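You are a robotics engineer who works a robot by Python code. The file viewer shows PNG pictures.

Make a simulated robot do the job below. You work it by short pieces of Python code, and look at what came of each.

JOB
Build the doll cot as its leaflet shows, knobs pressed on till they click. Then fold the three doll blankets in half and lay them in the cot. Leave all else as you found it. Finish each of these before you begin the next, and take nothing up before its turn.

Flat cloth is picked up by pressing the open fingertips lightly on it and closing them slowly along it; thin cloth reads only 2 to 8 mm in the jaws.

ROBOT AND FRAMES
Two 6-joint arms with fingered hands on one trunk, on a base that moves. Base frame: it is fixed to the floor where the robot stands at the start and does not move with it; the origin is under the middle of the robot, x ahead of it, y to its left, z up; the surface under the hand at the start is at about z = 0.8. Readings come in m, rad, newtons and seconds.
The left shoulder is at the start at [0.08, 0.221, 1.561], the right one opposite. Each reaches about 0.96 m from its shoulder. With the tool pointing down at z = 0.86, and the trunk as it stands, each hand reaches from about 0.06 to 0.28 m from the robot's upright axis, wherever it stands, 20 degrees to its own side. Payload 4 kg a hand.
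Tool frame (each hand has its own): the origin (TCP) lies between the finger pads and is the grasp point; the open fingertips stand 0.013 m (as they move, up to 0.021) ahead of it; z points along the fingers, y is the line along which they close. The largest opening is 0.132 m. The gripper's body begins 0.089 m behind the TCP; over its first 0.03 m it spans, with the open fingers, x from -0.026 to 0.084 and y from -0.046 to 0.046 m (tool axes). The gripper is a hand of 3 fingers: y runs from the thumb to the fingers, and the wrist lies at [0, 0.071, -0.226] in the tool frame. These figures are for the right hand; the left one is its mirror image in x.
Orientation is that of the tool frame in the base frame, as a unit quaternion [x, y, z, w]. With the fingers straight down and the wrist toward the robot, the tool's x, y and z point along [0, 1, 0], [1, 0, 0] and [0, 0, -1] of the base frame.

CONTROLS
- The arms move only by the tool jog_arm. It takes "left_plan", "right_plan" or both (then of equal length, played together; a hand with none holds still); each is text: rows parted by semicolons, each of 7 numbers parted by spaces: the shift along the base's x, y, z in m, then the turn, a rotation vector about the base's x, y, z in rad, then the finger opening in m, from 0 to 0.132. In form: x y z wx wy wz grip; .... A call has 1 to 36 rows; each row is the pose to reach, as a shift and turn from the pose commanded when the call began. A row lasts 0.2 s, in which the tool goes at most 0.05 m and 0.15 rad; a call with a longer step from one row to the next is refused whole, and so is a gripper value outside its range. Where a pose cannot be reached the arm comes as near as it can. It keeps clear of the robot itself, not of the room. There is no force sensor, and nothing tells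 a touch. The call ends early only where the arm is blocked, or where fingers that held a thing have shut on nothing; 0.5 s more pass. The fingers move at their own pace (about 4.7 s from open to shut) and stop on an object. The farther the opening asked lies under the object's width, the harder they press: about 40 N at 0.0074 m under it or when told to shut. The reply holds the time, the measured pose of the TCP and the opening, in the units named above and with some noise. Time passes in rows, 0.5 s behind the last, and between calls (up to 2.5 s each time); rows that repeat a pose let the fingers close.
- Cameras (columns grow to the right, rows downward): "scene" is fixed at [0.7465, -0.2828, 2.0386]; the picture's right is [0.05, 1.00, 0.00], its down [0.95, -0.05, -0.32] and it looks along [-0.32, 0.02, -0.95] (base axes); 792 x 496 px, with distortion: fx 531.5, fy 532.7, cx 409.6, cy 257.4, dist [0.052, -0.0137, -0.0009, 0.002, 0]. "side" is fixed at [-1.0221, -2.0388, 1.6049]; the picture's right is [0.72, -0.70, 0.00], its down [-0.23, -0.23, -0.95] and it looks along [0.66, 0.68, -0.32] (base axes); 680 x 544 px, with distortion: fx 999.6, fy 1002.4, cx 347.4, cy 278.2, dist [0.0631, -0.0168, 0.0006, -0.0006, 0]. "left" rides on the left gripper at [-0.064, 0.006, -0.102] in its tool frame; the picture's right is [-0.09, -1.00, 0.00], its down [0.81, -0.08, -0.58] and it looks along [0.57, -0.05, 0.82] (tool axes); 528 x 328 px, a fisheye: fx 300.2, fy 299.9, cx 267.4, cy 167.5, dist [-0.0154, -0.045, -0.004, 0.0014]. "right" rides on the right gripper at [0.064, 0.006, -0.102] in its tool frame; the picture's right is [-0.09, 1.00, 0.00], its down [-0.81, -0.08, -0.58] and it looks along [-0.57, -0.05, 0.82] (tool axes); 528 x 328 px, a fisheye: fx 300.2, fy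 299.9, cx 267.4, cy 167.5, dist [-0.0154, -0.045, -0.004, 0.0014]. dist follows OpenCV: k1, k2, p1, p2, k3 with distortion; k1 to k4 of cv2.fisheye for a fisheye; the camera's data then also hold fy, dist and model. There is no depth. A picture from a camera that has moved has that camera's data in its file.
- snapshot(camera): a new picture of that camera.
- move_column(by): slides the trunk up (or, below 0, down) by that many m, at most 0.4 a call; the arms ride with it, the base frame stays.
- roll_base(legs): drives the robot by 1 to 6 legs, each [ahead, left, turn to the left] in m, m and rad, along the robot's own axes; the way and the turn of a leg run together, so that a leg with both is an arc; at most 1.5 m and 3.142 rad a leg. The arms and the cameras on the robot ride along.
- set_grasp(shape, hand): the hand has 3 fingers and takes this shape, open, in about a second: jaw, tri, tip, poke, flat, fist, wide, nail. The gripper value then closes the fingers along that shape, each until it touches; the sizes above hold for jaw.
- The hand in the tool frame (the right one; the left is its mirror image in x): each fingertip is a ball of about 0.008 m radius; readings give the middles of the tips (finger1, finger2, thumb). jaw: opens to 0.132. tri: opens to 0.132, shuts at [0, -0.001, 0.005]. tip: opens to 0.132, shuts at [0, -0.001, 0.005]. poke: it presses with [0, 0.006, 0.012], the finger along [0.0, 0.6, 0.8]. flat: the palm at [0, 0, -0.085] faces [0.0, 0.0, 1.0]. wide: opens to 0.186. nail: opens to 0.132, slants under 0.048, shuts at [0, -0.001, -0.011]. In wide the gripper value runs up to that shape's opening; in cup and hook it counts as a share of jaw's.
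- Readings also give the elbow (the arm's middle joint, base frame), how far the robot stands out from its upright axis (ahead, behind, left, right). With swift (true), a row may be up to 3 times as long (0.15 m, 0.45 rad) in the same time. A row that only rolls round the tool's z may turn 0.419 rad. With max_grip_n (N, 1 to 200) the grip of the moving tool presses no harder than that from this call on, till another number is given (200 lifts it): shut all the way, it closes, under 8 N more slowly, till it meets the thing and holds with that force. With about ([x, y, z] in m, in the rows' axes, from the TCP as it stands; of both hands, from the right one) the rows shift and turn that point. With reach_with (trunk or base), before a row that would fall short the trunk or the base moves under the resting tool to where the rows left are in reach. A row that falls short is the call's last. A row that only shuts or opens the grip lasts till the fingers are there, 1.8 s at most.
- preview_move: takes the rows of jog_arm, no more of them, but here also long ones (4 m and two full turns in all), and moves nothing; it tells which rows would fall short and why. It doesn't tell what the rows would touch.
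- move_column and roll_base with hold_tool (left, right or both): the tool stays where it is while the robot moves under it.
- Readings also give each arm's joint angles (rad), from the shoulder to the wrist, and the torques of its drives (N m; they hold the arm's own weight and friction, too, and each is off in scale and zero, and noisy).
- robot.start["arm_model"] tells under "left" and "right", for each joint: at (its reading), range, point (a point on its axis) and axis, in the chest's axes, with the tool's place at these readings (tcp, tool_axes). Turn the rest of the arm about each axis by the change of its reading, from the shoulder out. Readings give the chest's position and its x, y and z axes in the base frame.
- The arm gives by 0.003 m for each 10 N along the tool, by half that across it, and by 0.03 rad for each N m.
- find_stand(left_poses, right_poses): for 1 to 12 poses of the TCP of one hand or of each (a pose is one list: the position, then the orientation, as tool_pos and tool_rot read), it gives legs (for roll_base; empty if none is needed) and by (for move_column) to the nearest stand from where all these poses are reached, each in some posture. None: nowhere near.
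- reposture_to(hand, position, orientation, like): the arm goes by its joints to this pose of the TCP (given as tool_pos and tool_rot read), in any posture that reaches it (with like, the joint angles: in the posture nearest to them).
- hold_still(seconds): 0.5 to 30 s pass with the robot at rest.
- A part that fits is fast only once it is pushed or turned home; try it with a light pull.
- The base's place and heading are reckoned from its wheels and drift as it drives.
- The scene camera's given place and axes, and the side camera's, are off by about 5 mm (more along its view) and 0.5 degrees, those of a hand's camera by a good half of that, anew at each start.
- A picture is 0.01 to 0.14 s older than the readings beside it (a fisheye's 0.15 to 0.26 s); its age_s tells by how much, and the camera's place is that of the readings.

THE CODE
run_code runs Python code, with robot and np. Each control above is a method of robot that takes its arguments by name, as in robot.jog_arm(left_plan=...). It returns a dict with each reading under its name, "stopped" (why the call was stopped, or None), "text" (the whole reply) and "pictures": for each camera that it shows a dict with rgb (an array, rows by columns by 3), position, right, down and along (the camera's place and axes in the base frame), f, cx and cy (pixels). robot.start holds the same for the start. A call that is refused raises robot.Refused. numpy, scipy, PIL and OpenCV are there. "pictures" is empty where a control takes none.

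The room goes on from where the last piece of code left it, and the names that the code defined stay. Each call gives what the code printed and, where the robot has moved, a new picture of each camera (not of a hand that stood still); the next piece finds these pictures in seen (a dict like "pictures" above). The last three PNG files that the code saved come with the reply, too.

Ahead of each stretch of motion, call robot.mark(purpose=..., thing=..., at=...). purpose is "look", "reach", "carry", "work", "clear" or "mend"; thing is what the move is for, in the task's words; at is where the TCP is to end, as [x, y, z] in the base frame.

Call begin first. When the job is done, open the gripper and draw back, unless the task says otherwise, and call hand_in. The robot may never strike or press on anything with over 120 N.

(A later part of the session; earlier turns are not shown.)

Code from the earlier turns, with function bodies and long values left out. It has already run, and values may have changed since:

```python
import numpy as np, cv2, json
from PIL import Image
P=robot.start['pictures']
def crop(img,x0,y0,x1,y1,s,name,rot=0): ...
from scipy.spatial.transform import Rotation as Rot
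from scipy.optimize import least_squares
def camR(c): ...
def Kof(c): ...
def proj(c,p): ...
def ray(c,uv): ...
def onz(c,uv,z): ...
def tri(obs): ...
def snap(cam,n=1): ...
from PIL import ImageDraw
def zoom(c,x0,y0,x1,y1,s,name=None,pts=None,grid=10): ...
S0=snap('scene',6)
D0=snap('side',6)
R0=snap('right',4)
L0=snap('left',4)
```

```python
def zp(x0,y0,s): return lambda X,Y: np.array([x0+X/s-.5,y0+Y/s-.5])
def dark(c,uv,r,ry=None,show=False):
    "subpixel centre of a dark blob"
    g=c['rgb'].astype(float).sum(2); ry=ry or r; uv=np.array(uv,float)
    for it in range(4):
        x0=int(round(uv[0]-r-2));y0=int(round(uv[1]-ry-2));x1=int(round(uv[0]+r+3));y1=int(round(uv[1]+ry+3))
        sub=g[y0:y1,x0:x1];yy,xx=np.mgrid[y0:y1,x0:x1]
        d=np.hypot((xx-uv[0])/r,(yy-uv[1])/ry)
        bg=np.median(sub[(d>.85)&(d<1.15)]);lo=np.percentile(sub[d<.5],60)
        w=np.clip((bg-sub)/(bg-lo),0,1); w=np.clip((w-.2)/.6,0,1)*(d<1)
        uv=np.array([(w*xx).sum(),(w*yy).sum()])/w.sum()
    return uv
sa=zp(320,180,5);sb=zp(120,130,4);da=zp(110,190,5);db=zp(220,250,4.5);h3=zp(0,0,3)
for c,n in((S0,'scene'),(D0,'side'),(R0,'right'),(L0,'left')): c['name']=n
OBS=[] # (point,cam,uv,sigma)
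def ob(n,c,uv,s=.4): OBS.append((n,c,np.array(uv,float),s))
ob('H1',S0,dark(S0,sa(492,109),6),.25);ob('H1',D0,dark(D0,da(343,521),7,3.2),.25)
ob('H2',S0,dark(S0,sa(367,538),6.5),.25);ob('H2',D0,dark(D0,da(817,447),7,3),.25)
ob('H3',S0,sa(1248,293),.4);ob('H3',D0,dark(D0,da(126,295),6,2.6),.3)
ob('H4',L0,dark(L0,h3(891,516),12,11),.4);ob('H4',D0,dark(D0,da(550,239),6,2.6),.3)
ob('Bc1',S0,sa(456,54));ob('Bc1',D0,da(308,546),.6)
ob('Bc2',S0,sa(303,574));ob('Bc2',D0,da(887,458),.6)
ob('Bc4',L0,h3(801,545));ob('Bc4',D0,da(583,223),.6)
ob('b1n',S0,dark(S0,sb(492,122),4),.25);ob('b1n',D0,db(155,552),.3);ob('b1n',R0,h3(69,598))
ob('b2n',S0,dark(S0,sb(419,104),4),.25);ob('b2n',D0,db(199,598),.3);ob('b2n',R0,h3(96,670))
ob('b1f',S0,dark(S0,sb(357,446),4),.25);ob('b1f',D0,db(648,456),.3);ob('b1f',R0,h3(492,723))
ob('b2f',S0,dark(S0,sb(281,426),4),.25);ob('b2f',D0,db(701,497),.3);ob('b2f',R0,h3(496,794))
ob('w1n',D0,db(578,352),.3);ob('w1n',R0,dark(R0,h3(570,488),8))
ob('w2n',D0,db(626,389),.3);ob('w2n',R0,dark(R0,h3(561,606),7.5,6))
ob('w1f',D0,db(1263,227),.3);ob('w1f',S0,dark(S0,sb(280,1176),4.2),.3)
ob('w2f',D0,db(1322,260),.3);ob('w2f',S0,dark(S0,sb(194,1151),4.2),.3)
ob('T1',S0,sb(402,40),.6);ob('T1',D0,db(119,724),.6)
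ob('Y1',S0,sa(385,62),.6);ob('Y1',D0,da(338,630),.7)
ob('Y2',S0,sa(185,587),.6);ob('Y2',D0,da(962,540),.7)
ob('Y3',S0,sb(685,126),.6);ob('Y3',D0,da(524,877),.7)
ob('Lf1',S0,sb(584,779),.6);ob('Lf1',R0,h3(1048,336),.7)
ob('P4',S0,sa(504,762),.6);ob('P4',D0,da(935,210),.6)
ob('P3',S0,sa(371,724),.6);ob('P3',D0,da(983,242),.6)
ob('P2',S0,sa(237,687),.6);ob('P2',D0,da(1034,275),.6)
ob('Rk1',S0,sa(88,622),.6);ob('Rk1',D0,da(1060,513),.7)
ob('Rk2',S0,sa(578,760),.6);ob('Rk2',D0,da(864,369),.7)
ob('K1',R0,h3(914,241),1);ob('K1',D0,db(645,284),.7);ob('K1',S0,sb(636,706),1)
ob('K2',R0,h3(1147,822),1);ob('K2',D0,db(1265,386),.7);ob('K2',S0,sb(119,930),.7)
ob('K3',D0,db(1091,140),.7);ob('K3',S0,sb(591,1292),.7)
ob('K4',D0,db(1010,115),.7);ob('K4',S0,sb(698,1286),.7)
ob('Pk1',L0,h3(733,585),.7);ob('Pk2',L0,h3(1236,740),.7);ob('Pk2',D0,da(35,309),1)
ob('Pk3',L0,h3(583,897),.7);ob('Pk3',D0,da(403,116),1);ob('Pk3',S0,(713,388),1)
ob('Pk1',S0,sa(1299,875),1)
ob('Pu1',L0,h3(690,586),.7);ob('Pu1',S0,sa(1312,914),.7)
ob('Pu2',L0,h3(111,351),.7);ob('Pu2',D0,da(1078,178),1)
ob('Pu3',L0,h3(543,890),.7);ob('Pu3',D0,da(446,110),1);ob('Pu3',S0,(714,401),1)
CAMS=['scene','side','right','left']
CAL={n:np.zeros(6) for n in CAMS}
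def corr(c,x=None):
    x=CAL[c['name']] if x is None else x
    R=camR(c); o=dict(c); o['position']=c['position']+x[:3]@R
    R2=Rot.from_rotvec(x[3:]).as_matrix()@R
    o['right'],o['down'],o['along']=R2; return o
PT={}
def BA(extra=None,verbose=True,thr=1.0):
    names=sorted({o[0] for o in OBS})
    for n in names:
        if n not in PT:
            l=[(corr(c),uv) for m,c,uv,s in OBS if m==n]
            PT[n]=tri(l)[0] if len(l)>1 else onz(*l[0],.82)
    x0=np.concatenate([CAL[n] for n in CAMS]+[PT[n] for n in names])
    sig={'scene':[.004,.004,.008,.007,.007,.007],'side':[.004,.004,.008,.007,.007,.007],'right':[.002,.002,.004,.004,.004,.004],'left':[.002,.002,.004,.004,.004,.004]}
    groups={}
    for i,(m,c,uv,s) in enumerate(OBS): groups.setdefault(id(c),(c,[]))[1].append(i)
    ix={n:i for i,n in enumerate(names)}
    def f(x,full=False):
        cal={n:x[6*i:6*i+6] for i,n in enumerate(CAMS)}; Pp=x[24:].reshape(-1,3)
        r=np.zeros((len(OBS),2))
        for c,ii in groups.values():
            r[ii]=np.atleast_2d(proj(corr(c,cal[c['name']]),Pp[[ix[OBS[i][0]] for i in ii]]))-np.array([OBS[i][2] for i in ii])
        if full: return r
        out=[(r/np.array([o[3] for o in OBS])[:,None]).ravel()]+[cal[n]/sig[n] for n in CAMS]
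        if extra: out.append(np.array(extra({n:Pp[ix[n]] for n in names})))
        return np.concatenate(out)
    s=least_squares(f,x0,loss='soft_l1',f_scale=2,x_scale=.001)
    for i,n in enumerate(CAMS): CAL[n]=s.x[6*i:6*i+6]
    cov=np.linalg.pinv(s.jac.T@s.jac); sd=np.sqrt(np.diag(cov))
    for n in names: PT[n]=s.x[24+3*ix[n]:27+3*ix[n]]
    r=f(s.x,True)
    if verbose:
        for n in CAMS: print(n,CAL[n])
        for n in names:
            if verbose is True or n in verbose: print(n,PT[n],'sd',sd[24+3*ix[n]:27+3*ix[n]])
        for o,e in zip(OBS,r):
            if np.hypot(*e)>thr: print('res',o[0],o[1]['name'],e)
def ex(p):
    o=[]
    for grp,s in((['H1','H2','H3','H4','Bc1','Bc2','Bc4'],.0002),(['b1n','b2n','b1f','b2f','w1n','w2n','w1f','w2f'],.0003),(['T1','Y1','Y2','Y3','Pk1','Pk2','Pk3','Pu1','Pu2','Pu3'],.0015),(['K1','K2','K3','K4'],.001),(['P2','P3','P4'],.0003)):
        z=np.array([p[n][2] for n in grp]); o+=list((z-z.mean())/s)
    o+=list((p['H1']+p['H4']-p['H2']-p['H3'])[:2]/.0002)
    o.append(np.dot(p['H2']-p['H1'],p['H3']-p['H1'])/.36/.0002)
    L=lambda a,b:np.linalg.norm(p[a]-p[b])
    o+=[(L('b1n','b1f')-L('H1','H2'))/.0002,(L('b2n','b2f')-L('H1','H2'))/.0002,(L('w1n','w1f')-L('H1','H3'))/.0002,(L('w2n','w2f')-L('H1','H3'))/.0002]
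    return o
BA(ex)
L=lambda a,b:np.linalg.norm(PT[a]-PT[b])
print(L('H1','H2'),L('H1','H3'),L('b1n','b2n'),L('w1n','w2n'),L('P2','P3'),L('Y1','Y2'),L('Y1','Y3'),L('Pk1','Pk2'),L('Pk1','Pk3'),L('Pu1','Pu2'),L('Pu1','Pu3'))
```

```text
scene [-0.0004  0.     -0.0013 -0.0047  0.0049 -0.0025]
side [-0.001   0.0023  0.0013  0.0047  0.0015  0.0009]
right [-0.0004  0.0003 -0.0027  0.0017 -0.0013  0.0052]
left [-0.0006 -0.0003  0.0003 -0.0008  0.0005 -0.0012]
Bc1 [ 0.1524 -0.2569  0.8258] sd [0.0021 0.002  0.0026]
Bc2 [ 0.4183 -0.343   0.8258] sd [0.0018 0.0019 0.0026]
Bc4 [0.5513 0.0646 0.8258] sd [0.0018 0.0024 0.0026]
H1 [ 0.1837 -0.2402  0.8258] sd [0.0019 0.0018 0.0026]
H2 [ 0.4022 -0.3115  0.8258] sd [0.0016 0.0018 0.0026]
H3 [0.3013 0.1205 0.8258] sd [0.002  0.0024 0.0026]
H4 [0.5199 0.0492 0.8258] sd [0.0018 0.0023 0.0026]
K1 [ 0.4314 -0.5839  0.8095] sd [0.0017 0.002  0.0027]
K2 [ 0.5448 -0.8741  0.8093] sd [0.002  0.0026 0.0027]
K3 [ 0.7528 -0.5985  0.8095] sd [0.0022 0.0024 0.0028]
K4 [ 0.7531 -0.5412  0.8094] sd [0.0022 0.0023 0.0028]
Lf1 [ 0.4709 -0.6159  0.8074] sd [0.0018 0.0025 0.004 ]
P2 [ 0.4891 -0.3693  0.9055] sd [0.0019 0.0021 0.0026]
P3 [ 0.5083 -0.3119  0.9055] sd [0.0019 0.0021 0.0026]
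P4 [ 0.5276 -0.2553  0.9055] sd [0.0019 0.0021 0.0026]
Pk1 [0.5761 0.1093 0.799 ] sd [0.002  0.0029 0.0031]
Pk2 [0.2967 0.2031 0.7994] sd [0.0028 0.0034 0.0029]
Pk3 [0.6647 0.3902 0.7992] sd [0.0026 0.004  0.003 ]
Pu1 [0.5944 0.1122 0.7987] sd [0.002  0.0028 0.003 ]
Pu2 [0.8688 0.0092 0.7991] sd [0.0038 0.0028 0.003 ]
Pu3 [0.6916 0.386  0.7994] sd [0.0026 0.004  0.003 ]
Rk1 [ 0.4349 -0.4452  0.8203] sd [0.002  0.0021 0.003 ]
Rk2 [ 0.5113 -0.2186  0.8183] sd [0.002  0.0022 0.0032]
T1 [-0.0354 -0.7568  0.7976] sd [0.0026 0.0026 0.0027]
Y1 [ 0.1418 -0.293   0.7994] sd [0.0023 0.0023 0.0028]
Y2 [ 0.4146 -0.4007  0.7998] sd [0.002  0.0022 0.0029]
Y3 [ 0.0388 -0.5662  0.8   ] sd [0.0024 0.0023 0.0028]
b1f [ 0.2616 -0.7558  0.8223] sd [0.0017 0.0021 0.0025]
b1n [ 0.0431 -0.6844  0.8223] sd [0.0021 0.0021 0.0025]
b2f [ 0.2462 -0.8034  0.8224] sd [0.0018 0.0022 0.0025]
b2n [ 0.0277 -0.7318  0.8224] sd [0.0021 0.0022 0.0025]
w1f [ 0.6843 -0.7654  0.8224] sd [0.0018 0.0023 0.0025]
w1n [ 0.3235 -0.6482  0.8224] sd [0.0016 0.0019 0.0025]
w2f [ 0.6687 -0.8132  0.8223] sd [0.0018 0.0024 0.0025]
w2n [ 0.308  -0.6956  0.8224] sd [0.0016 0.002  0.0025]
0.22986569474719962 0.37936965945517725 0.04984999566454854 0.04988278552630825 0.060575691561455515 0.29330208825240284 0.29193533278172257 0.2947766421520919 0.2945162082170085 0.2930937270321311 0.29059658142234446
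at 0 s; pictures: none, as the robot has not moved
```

```python
S=corr(S0);D=corr(D0)
d=PT['H3']-PT['H1']; ang=np.arctan2(d[1],d[0])-np.pi/2
U=np.array([np.cos(ang),np.sin(ang),0]);V=np.array([-np.sin(ang),np.cos(ang),0]);Z=np.array([0,0,1.])
TR=np.array([U,V,Z]); T=lambda p:np.asarray(p)@TR.T; W=lambda q:np.asarray(q)@TR
print(np.degrees(ang))
for n in PT: print(n,T(PT[n]))
p,r=tri([(S,(196.5,375.8)),(D,(448.1,191.9))]);print('leaf top R',T(p),r)
print('leaf top L',T(onz(S,(423.8,438.8),p[2])),'bottom L',T(onz(S,(437.5,371.8),.805)))
print('foot',T(onz(S,(235.5,407),.8)),T(onz(S,(416,459),.8)))
print('table far R',T(onz(S,(91,431),.798)),T(onz(D,(588,338),.798)),'left',T(onz(D,(72,211),.798)),T(onz(D,(302,185),.798)))
print('blue table',T(onz(S,(116,114),.75)),T(onz(D,(316,490),.75)),tri([(S,(116,114)),(D,(316,490))]))
print('legs',T(onz(D,(113,451),0)))
print('base outline',[onz(S,uv,.27) for uv in((415,187),(420,173),(440,164),(530,168),(540,185),(544,217))])
print('base outline side',[onz(D,uv,.27) for uv in((70,452),(130,455),(170,480),(188,505),(180,520),(150,538))])
print('col',[onz(S,uv,z) for z in (.8,.9) for uv in((445,195),(463,199),(497,202),(512,200))])
AM=robot.start['arm_model']
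def fk(hand,q,full=False):
    m=AM[hand]; R=np.eye(3); t=np.zeros(3); pts=[]
    for i in range(7):
        a=np.array(m['axis'][i]);pt=np.array(m['point'][i]); pts.append(R@pt+t)
        if i==2: continue
        Ri=Rot.from_rotvec(a/np.linalg.norm(a)*(q[i]-m['at'][i])).as_matrix()
        t=t+R@(pt-Ri@pt); R=R@Ri
    p=R@np.array(m['tcp'])+t; Rt=R@np.array(m['tool_axes']).T
    return (p,Rt,np.array(pts)) if full else (p,Rt)
print(fk('right',np.zeros(7),True))
Image.fromarray(D0['rgb']).resize((1360,1088),Image.BICUBIC).save('a.png')
Image.fromarray(S0['rgb']).resize((1584,992),Image.BICUBIC).save('b.png')
```

```text
-18.06449102379973
Bc1 [ 0.2245 -0.1969  0.8258]
Bc2 [ 0.5041 -0.1964  0.8258]
Bc4 [0.5041 0.2324 0.8258]
H1 [ 0.2491 -0.1714  0.8258]
H2 [ 0.479  -0.1714  0.8258]
H3 [0.2491 0.208  0.8258]
H4 [0.479  0.208  0.8258]
K1 [ 0.5912 -0.4214  0.8095]
K2 [ 0.789  -0.6621  0.8093]
K3 [ 0.9013 -0.3356  0.8095]
K4 [ 0.8838 -0.281   0.8094]
Lf1 [ 0.6387 -0.4395  0.8074]
P2 [ 0.5795 -0.1994  0.9055]
P3 [ 0.5799 -0.1389  0.9055]
P4 [ 0.5807 -0.0791  0.9055]
Pk1 [0.5138 0.2826 0.799 ]
Pk2 [0.2191 0.2851 0.7994]
Pk3 [0.5109 0.5771 0.7992]
Pu1 [0.5303 0.291  0.7987]
Pu2 [0.8231 0.2781 0.7991]
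Pu3 [0.5378 0.5815 0.7994]
Rk1 [ 0.5515 -0.2884  0.8203]
Rk2 [ 0.5539 -0.0493  0.8183]
T1 [ 0.2011 -0.7305  0.7976]
Y1 [ 0.2257 -0.2346  0.7994]
Y2 [ 0.5185 -0.2524  0.7998]
Y3 [ 0.2125 -0.5262  0.8   ]
b1f [ 0.4831 -0.6374  0.8223]
b1n [ 0.2532 -0.6373  0.8223]
b2f [ 0.4832 -0.6874  0.8224]
b2n [ 0.2533 -0.6872  0.8224]
w1f [ 0.888  -0.5155  0.8224]
w1n [ 0.5086 -0.5159  0.8224]
w2f [ 0.8879 -0.5658  0.8223]
w2n [ 0.5085 -0.5658  0.8224]
leaf top R [ 0.7901 -0.4404  1.0643] [array([ 0.7, -0.7]), array([ 0.7, -0.1])]
leaf top L [ 0.789  -0.0202  1.0643] bottom L [ 0.6397 -0.0215  0.805 ]
foot [ 0.8311 -0.4397  0.8   ] [ 0.8307 -0.0216  0.8   ]
table far R [ 0.958  -0.7263  0.798 ] [ 0.9616 -0.731   0.798 ] left [0.198 0.751 0.798] [0.9555 0.7519 0.798 ]
blue table [ 0.1784 -1.0623  0.75  ] [ 0.2353 -0.9581  0.75  ] (array([-0.126 , -1.039 ,  0.7959]), [array([-0.7,  0.5]), array([-1.5, -0. ])])
legs [0.2481 0.6939 0.    ]
base outline [array([-0.1328, -0.2283,  0.27  ]), array([-0.1891, -0.2067,  0.27  ]), array([-0.2223, -0.13  ,  0.27  ]), array([-0.1866,  0.2016,  0.27  ]), array([-0.1152,  0.2296,  0.27  ]), array([0.0119, 0.2277, 0.27  ])]
base outline side [array([0.1177, 0.2176, 0.27  ]), array([0.2235, 0.0902, 0.27  ]), array([ 0.2258, -0.0929,  0.27  ]), array([ 0.1898, -0.2222,  0.27  ]), array([ 0.1377, -0.2631,  0.27  ]), array([ 0.045 , -0.2762,  0.27  ])]
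col [array([ 0.1574, -0.1691,  0.8   ]), array([ 0.1712, -0.124 ,  0.8   ]), array([ 0.1843, -0.0385,  0.8   ]), array([0.1809, 0.0001, 0.8   ]), array([ 0.205 , -0.1783,  0.9   ]), array([ 0.2176, -0.1369,  0.9   ]), array([ 0.2297, -0.0582,  0.9   ]), array([ 0.2265, -0.0228,  0.9   ])]
(array([ 0.1691, -0.2197, -0.9343]), array([[-0.0001,  0.7641,  0.6451],
       [ 1.    ,  0.0012, -0.0013],
       [-0.0018,  0.6451, -0.7641]]), array([[ 0.0752, -0.2179,  0.1043],
       [ 0.0755, -0.2181,  0.0007],
       [ 0.0758, -0.2183, -0.1118],
       [ 0.1146, -0.2187, -0.3741],
       [ 0.0769, -0.219 , -0.4837],
       [ 0.0776, -0.2193, -0.7163],
       [ 0.0778, -0.2195, -0.7863]]))
at 0 s; pictures: a.png, b.png
```

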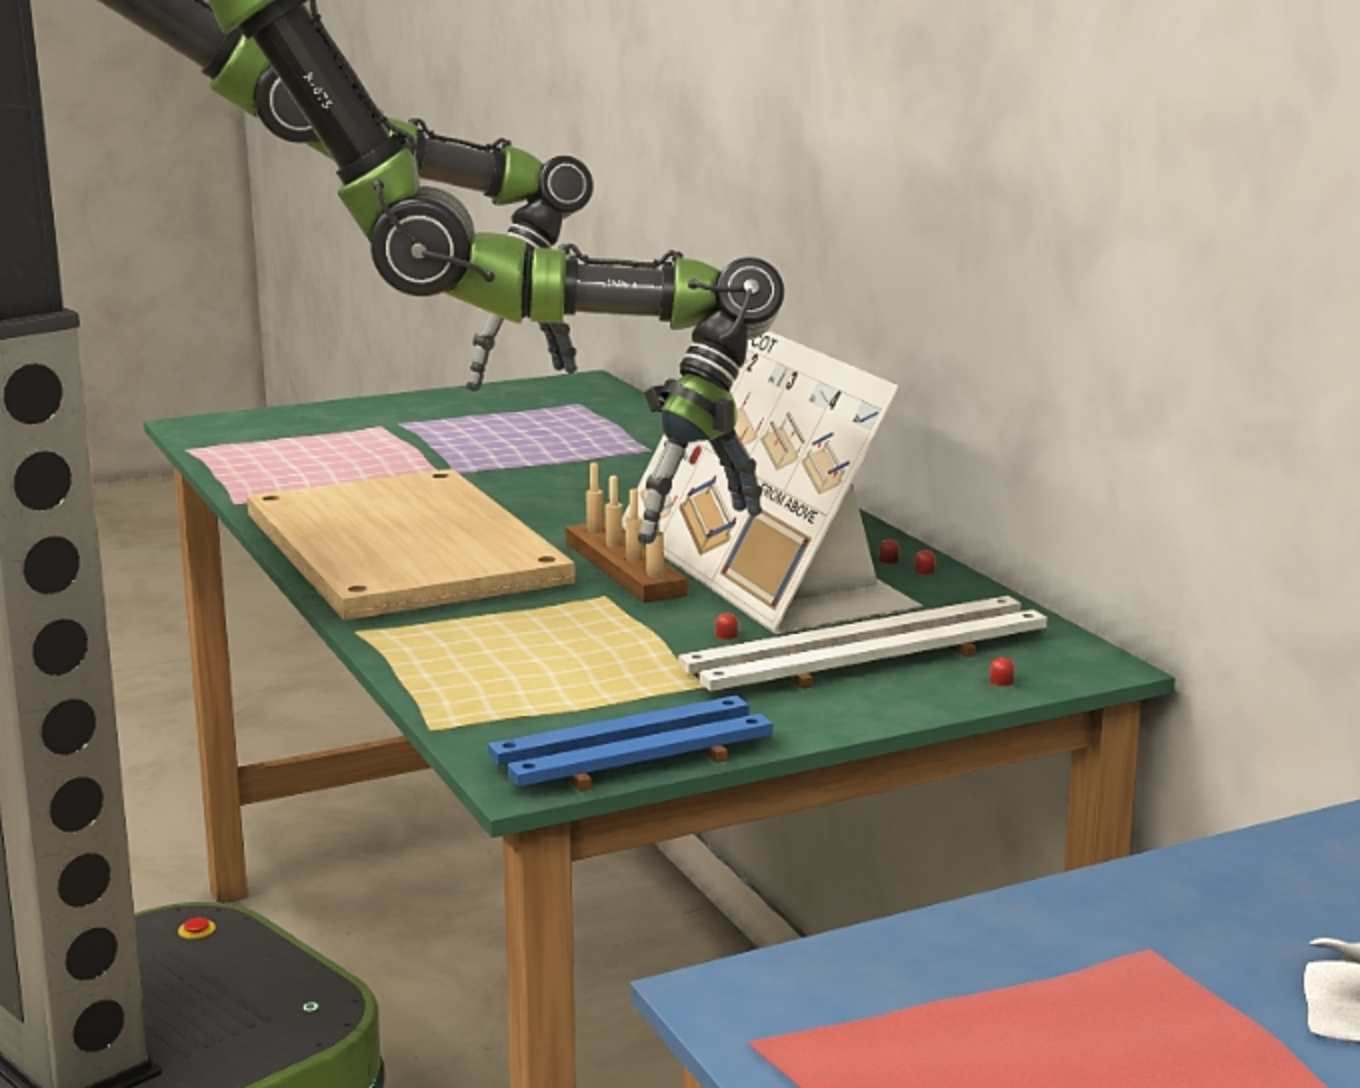

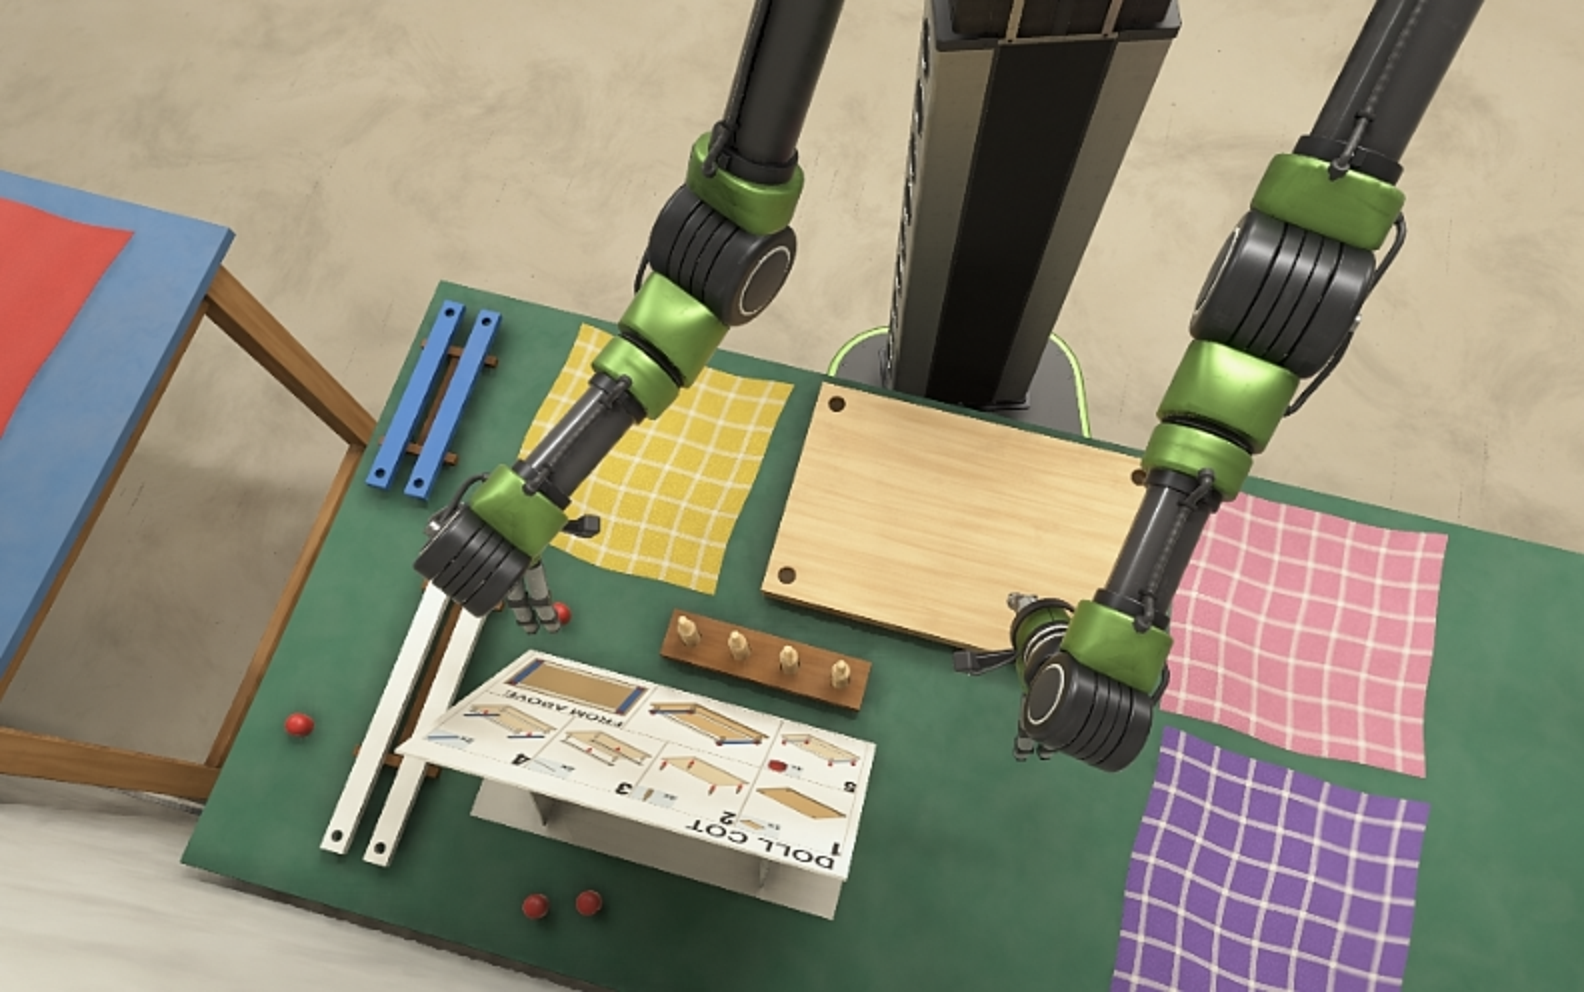

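```python
import time
# column corners: top collar (scene, side) and foot
for a,b in (((466,25),(39,162)),((469,24),(39,162)),((500,19),(39,162)),((556,19),(39,162)),((462,22),(20,161))):
    print(a,b,tri([(S,a),(D,b)]))
print(tri([(S,(462,203)),(D,(78,533))]),tri([(S,(514,203)),(D,(78,533))]))
for z in (.3,.35,.4): print(z,onz(S,(463,201),z),onz(S,(498,202),z),onz(S,(514,202),z),onz(S,(445,194),z),onz(D,(78,533),z))
for z in (1.0,1.05,1.1,1.15): print(z,onz(S,(470,25),z),onz(S,(499,20),z),onz(S,(556,19),z),onz(S,(590,14),z),onz(D,(39,160),z))
print('wall foot',T(onz(D,(350,436),0)),T(onz(D,(345,440),0)),T(onz(D,(390,475),0)),T(onz(S,(0,388),0)),T(onz(S,(100,400),0)),T(onz(S,(100,406),0)))
print('leg',T(onz(D,(254,420),.77)),T(onz(D,(285,413),.77)))
zoom(S0,400,0,620,230,5,'a.png',grid=20)
zoom(D0,0,0,220,544,2.5,'b.png',grid=20)
zoom(D0,170,60,420,290,6,'c.png',grid=20)
```

```text
(466, 25) (39, 162) (array([-0.0605, -0.1303,  1.1467]), [array([ 0.3, -0.9]), array([0.7, 0.6])])
(469, 24) (39, 162) (array([-0.0598, -0.1252,  1.1471]), [array([-0.1,  0.1]), array([-0.2, -0.1])])
(500, 19) (39, 162) (array([-0.047 , -0.0714,  1.1476]), [array([-4.4,  8.7]), array([-7.1, -5.3])])
(556, 19) (39, 162) (array([-0.0157,  0.0265,  1.1431]), [array([-11.2,  20.2]), array([-15.4, -12.3])])
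(462, 22) (20, 161) (array([-0.0886, -0.1295,  1.1439]), [array([ 3.5, -8. ]), array([6.9, 4.9])])
(array([-0.0519, -0.0732,  0.2418]), [array([-3.8,  5.2]), array([-9.6, -3.1])]) (array([-0.023 ,  0.0896,  0.1784]), [array([-13.5,  17. ]), array([-29.7, -11.8])])
0.3 [-0.0532 -0.0605  0.3   ] [-0.0424  0.0638  0.3   ] [-0.0392  0.1205  0.3   ] [-0.0842 -0.1228  0.3   ] [-0.0843 -0.1837  0.3   ]
0.35 [-0.0302 -0.0669  0.35  ] [-0.0197  0.0538  0.35  ] [-0.0166  0.1089  0.35  ] [-0.0603 -0.1274  0.35  ] [-0.1203 -0.2549  0.35  ]
0.4 [-0.0072 -0.0733  0.4   ] [0.003  0.0438 0.4   ] [0.006  0.0973 0.4   ] [-0.0365 -0.132   0.4   ] [-0.1563 -0.3261  0.4   ]
1.0 [-0.1899 -0.0967  1.    ] [-0.2    -0.0261  1.    ] [-0.1936  0.1097  1.    ] [-0.2023  0.1919  1.    ] [0.2633 0.5145 1.    ]
1.05 [-0.1449 -0.1056  1.05  ] [-0.1545 -0.0385  1.05  ] [-0.1484  0.0908  1.05  ] [-0.1567  0.1691  1.05  ] [0.1565 0.3026 1.05  ]
1.1 [-0.0998 -0.1146  1.1   ] [-0.1089 -0.0508  1.1   ] [-0.1031  0.0719  1.1   ] [-0.111   0.1462  1.1   ] [0.0498 0.0908 1.1   ]
1.15 [-0.0548 -0.1236  1.15  ] [-0.0634 -0.0632  1.15  ] [-0.0579  0.053   1.15  ] [-0.0654  0.1234  1.15  ] [-0.057  -0.1211  1.15  ]
wall foot [0.9849 0.4442 0.    ] [0.9577 0.4265 0.    ] [0.9854 0.1618 0.    ] [ 1.0064 -1.5553  0.    ] [ 0.9546 -1.1866  0.    ] [ 0.9739 -1.1771  0.    ]
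leg [ 0.2192 -0.7225  0.77  ] [ 0.2799 -0.7216  0.77  ]
at 0 s; pictures: a.png, b.png, c.png
```

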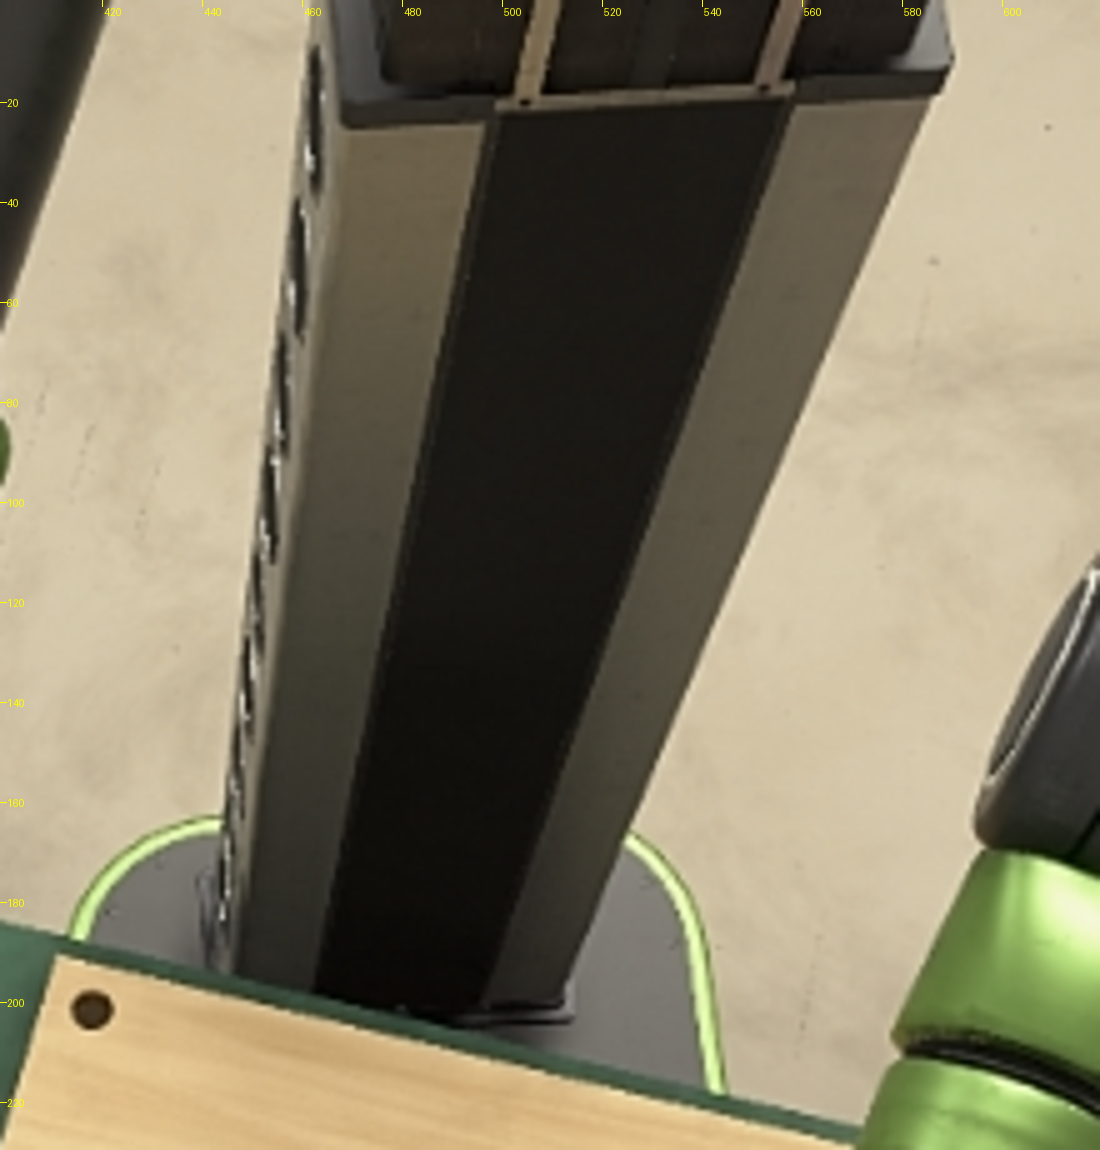

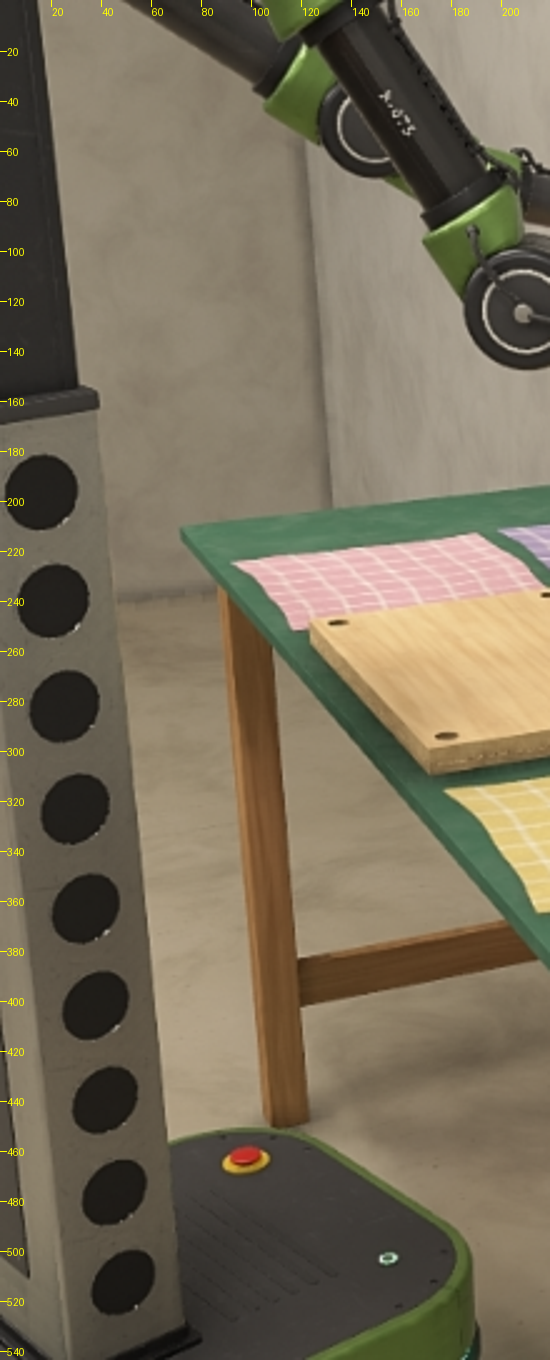

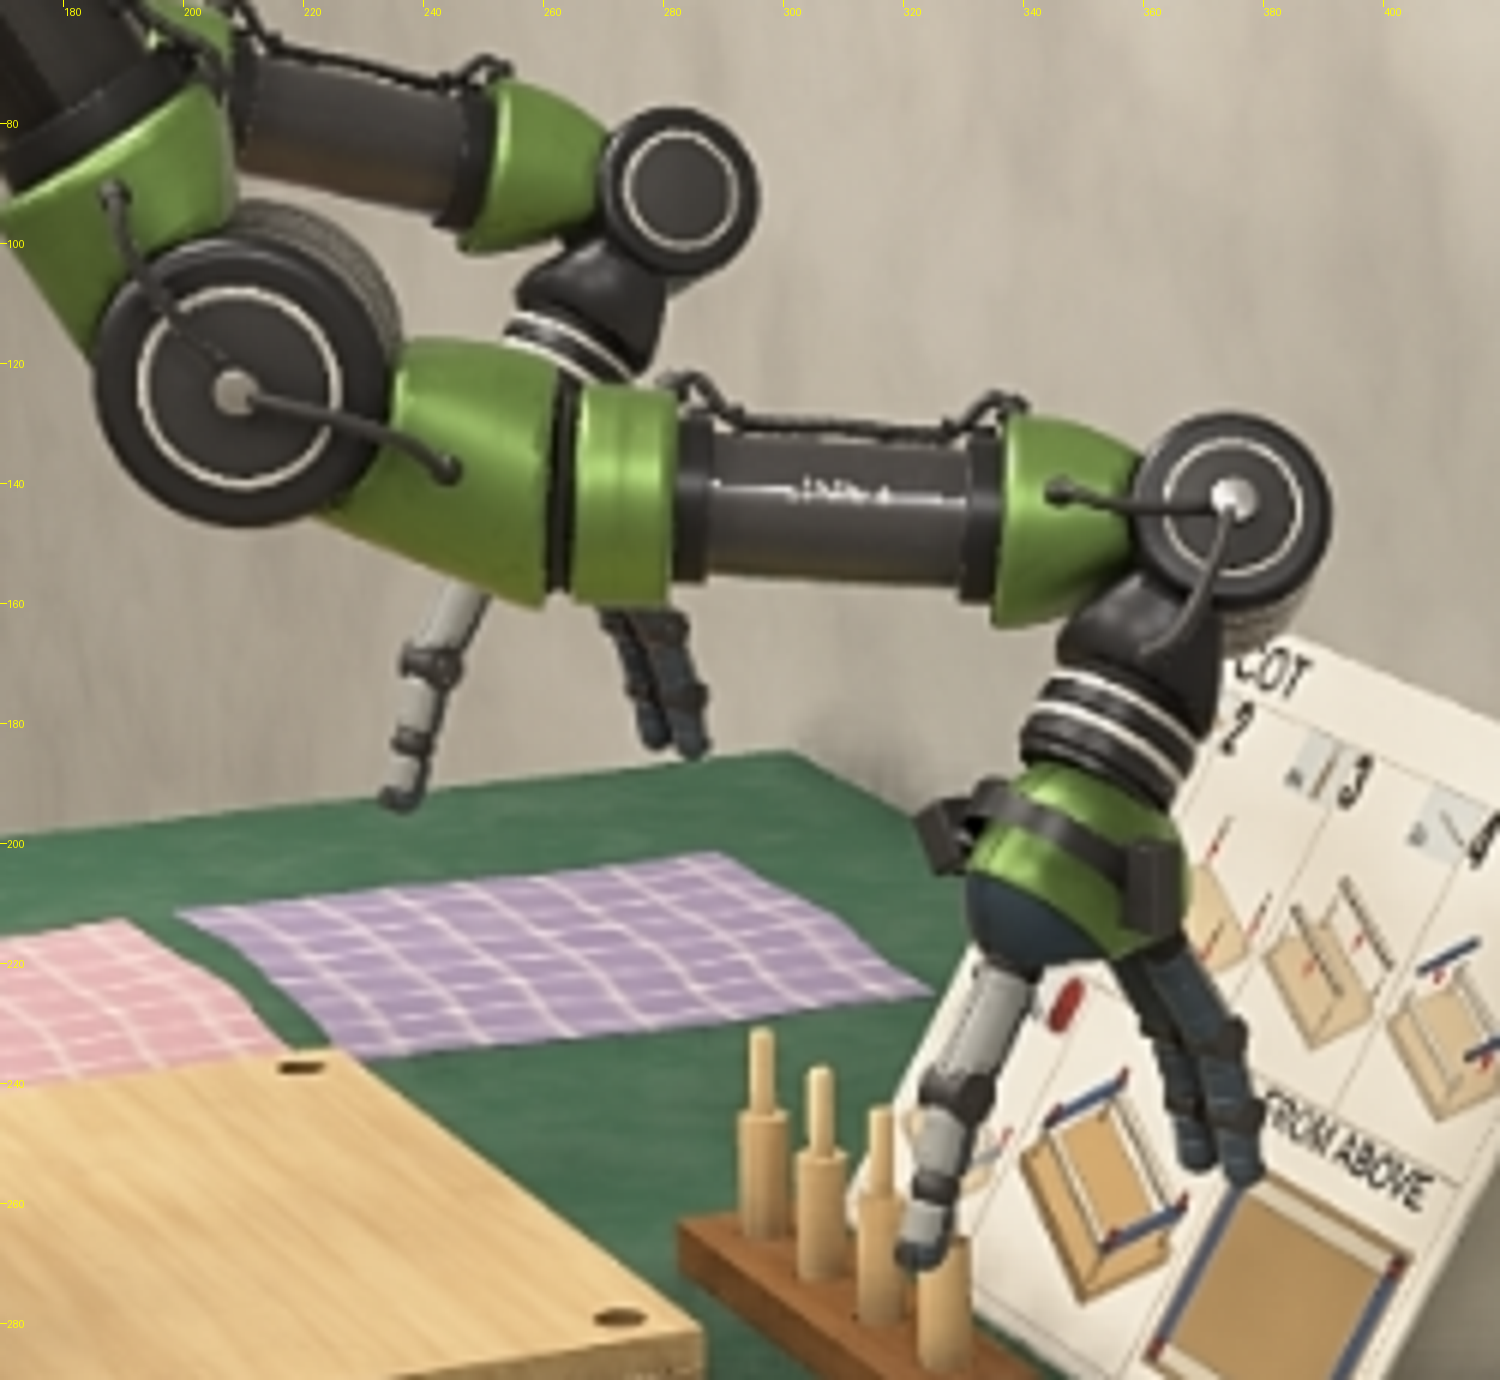

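```python
JI=[0,1,3,4,5,6]
def rodr(a,t):
    K=np.array([[0,-a[2],a[1]],[a[2],0,-a[0]],[-a[1],a[0],0]]);return np.eye(3)+np.sin(t)*K+(1-np.cos(t))*K@K
AMn={h:dict(ax=[np.array(a)/max(np.linalg.norm(a),1e-9) for a in AM[h]['axis']],pt=np.array(AM[h]['point']),at=np.array(AM[h]['at']),rg=np.array(AM[h]['range']),tcp=np.array(AM[h]['tcp']),Rt=np.array(AM[h]['tool_axes']).T) for h in('left','right')}
def fk2(h,q):
    m=AMn[h];R=np.eye(3);t=np.zeros(3);pts=[];axs=[]
    for i in range(7):
        pt=m['pt'][i];pts.append(R@pt+t);axs.append(R@m['ax'][i])
        if i==2: continue
        Ri=rodr(m['ax'][i],q[i]-m['at'][i]);t=t+R@(pt-Ri@pt);R=R@Ri
    return R@m['tcp']+t,R@m['Rt'],np.array(pts),np.array(axs)
def ik(h,p,R,q0,it=60):
    q=np.array(q0,float);rg=AMn[h]['rg']
    for k in range(it):
        pp,RR,pts,axs=fk2(h,q)
        e=np.r_[p-pp,.2*Rot.from_matrix(R@RR.T).as_rotvec()]
        if np.linalg.norm(e)<1e-5: break
        J=np.r_[np.cross(axs[JI],pp-pts[JI]).T,.2*axs[JI].T]
        dq=J.T@np.linalg.solve(J@J.T+1e-4*np.eye(6),e); m=np.abs(dq).max()
        if m>.3: dq*=.3/m
        q[JI]+=dq;q=np.clip(q,rg[:,0],rg[:,1])
    return q,np.linalg.norm(e)
def Rz(a): return rodr(np.array([0,0,1.]),a)
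def toolR(psi,tx=0,ty=0):
    "table-frame tool orientation: tool y at angle psi(deg) from u; then tilts about tool x, y (deg)"
    y=np.array([np.cos(np.radians(psi)),np.sin(np.radians(psi)),0]);z=np.array([0,0,-1.]);R=np.array([np.cross(y,z),y,z]).T
    return R@Rot.from_rotvec(np.radians([tx,ty,0])).as_matrix()
# stand: (u,v,heading rel. table (rad),chest z)
def toChest(st,p,R):
    Rc=Rz(st[2]);return Rc.T@(np.asarray(p)-np.array([st[0],st[1],st[3]])),Rc.T@R
def spheres(h,st,q,op=.05):
    p,R,pts,axs=fk2(h,q);o=[]
    def seg(a,b,r,n):
        for t in np.linspace(0,1,n): o.append(np.r_[a+(b-a)*t,r])
    seg(pts[1],pts[3],.055,6); seg(pts[3]-axs[3]*.03,pts[3]+axs[3]*.03,.06,2)
    w=pts[5];fa=(w-pts[4])/np.linalg.norm(w-pts[4])
    seg(pts[3],pts[4],.052,3);seg(pts[4],pts[4]+fa*.04,.043,2);seg(pts[4]+fa*.06,w-fa*.09,.035,6);seg(w-fa*.07,w-fa*.04,.043,2)
    seg(w-axs[5]*.025,w+axs[5]*.025,.045,3);seg(w,pts[6],.04,3)
    sx=1 if h=='right' else -1
    tl=lambda x,y,z:p+R@np.array([x*sx,y,z])
    seg(pts[6],tl(0,0,-.115),.042,3);seg(tl(.064,.006,-.105),tl(.04,.006,-.125),.022,2)
    for x in(-.012,.012):
        seg(tl(x,.03,-.09),tl(x,.03+op*.3,-.04),.012,3);seg(tl(x,.03+op*.3,-.04),tl(x,op/2+.008,.005),.01,4)
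    seg(tl(0,-.025,-.09),tl(0,-.03-op*.3,-.04),.012,3);seg(tl(0,-.03-op*.3,-.04),tl(0,-op/2-.008,.005),.01,4)
    o=np.array(o);o[:,:3]=o[:,:3]@Rz(st[2]).T+np.array([st[0],st[1],st[3]]);return o
def dbox(P,c,half,R=np.eye(3)):
    d=np.abs((P-c)@R)-half;return np.linalg.norm(np.maximum(d,0),axis=1)+np.minimum(d.max(1),0)
la=np.arctan2(1.064-.803,.790-.638);LR=np.array([[np.cos(la),0,np.sin(la)],[0,1,0],[-np.sin(la),0,np.cos(la)]]).T
def clear(sp):
    P=sp[:,:3];r=sp[:,3]
    leaf=dbox(P,np.array([.716,-.23,.932]),np.array([.152,.211,.004]),LR)-r
    fin=np.minimum(*[dbox(P,np.array([.76,v,.87]),np.array([.06,.003,.08]))-r for v in(-.37,-.09)])
    return dict(leaf=leaf.min(),fin=fin.min(),wall=(.985-P[:,0]-r).min(),tab=(P[:,2]-r-.798)[:-21].min())
def standclear(st):
    c=np.array([[-.055,-.125,0],[-.055,.125,0],[-.25,-.125,0],[-.25,.125,0]])@Rz(st[2]).T
    col=.2-(c[:,0].max()+st[0])
    legs=np.array([[u,v,0] for u in(.219,.28) for v in(-.66,-.722,.68,.742)])
    q=(legs-np.array([st[0],st[1],0]))@Rz(st[2])
    leg=(dbox(q,np.zeros(3),np.array([.19,.16,1]))-.10).min()
    return col,leg
from scipy.optimize import minimize
def search(K,h,maxt,seed):
    rng=np.random.default_rng(seed)
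    def cost(x,ret=False):
        st=x[:4];R=toolR(x[4]*50,x[5]*50,x[6]*50)
        pc,Rc=toChest(st,K,R);q,e=ik(h,pc,Rc,search.q,25)
        if e<1e-3: search.q=q
        c=clear(spheres(h,st,q));sc=standclear(st);tilt=np.hypot(x[5],x[6])*50
        m=min(c['leaf'],c['wall'],c['fin'],sc[0],sc[1])
        if ret: return q,e,c,sc,tilt
        return -m+5*e+.01*max(0,tilt-maxt)+.3*max(0,.35-q[3])
    search.q=np.array([0,1.,0,.5,0,-1.2,0])
    x0=np.array([.18,rng.uniform(-.35,-.1),rng.uniform(0,.8),rng.uniform(1.25,1.45),rng.uniform(-2.5,2.5),0,0])
    s=minimize(cost,x0,method='Nelder-Mead',options=dict(maxfev=700,initial_simplex=np.r_[[x0],x0+np.diag([.03,.08,.2,.05,.4,.2,.2])]))
    return s.fun,s.x,cost(s.x,True)
t=time.time()
for K in ([.884,-.281,.817],):
  for mt in (0,25):
    for seed in range(4):
        f,x,o=search(np.array(K),'right',mt,seed)
        print(mt,round(f,3),x[:4],x[4:]*50,o[0],round(o[1],4),{k:round(v,3) for k,v in o[2].items()},np.round(o[3],3))
print(time.time()-t)
```

```text
0 0.034 [ 0.1753 -0.1633  0.2743  1.2434] [-110.8004    0.        0.    ] [ 0.2638  0.5294  0.      1.4503  0.6457 -1.6627  2.1131] 0.0 {'leaf': np.float64(-0.034), 'fin': np.float64(-0.013), 'wall': np.float64(0.021), 'tab': np.float64(0.082)} [0.044 0.23 ]
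0 0.034 [ 0.1791 -0.2273  0.7485  1.3303] [113.1471  -0.0006   0.0003] [ 0.5006  0.3022  0.      1.5445 -0.6933 -1.6863 -1.8687] 0.0 {'leaf': np.float64(-0.033), 'fin': np.float64(0.044), 'wall': np.float64(0.059), 'tab': np.float64(0.092)} [-0.024  0.099]
0 0.02 [ 0.1753 -0.2434  0.1867  1.4386] [-91.7173   0.0002  -0.0054] [ 0.0315  0.9631  0.      0.0414  0.826  -1.0374  1.307 ] 0.0 {'leaf': np.float64(-0.01), 'fin': np.float64(0.05), 'wall': np.float64(0.015), 'tab': np.float64(0.092)} [0.056 0.157]
0 0.014 [ 0.181  -0.2855  0.4442  1.3734] [31.0876 -0.      0.    ] [ 0.1144  0.8857  0.      0.4221 -0.1481 -1.9936 -0.226 ] 0.0 {'leaf': np.float64(-0.014), 'fin': np.float64(0.056), 'wall': np.float64(-0.014), 'tab': np.float64(0.092)} [0.015 0.094]
25 0.032 [ 0.2149 -0.2489 -0.0163  1.3125] [-102.932    -1.7252  -15.9075] [-0.1879  0.8929  0.      0.574   0.7211 -1.4507  1.986 ] 0.0 {'leaf': np.float64(-0.032), 'fin': np.float64(0.057), 'wall': np.float64(-0.008), 'tab': np.float64(0.081)} [0.038 0.15 ]
25 0.024 [ 0.1459 -0.2121  0.4202  1.3648] [115.2513  -2.8029  16.5741] [ 0.1323  1.0571  0.      0.0741 -0.7008 -1.3622 -1.5965] 0.0 {'leaf': np.float64(-0.004), 'fin': np.float64(0.059), 'wall': np.float64(0.011), 'tab': np.float64(0.087)} [0.053 0.179]
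25 0.003 [ 0.1889 -0.2578  0.3355  1.446 ] [-98.8079  -2.8139 -11.3726] [ 0.1791  0.8021  0.      0.35    0.7286 -1.2136  1.6672] 0.0 {'leaf': np.float64(-0.003), 'fin': np.float64(0.058), 'wall': np.float64(-0.003), 'tab': np.float64(0.087)} [0.022 0.13 ]
25 -0.001 [ 0.2037 -0.3329  0.3264  1.4238] [ 22.2943 -10.801    4.836 ] [-0.0522  0.8547  0.      0.3508  0.0667 -1.7199 -0.0481] 0.0 {'leaf': np.float64(0.001), 'fin': np.float64(0.042), 'wall': np.float64(0.015), 'tab': np.float64(0.09)} [0.008 0.055]
5.366101503372192
at 0 s; pictures: none, as the robot has not moved
```

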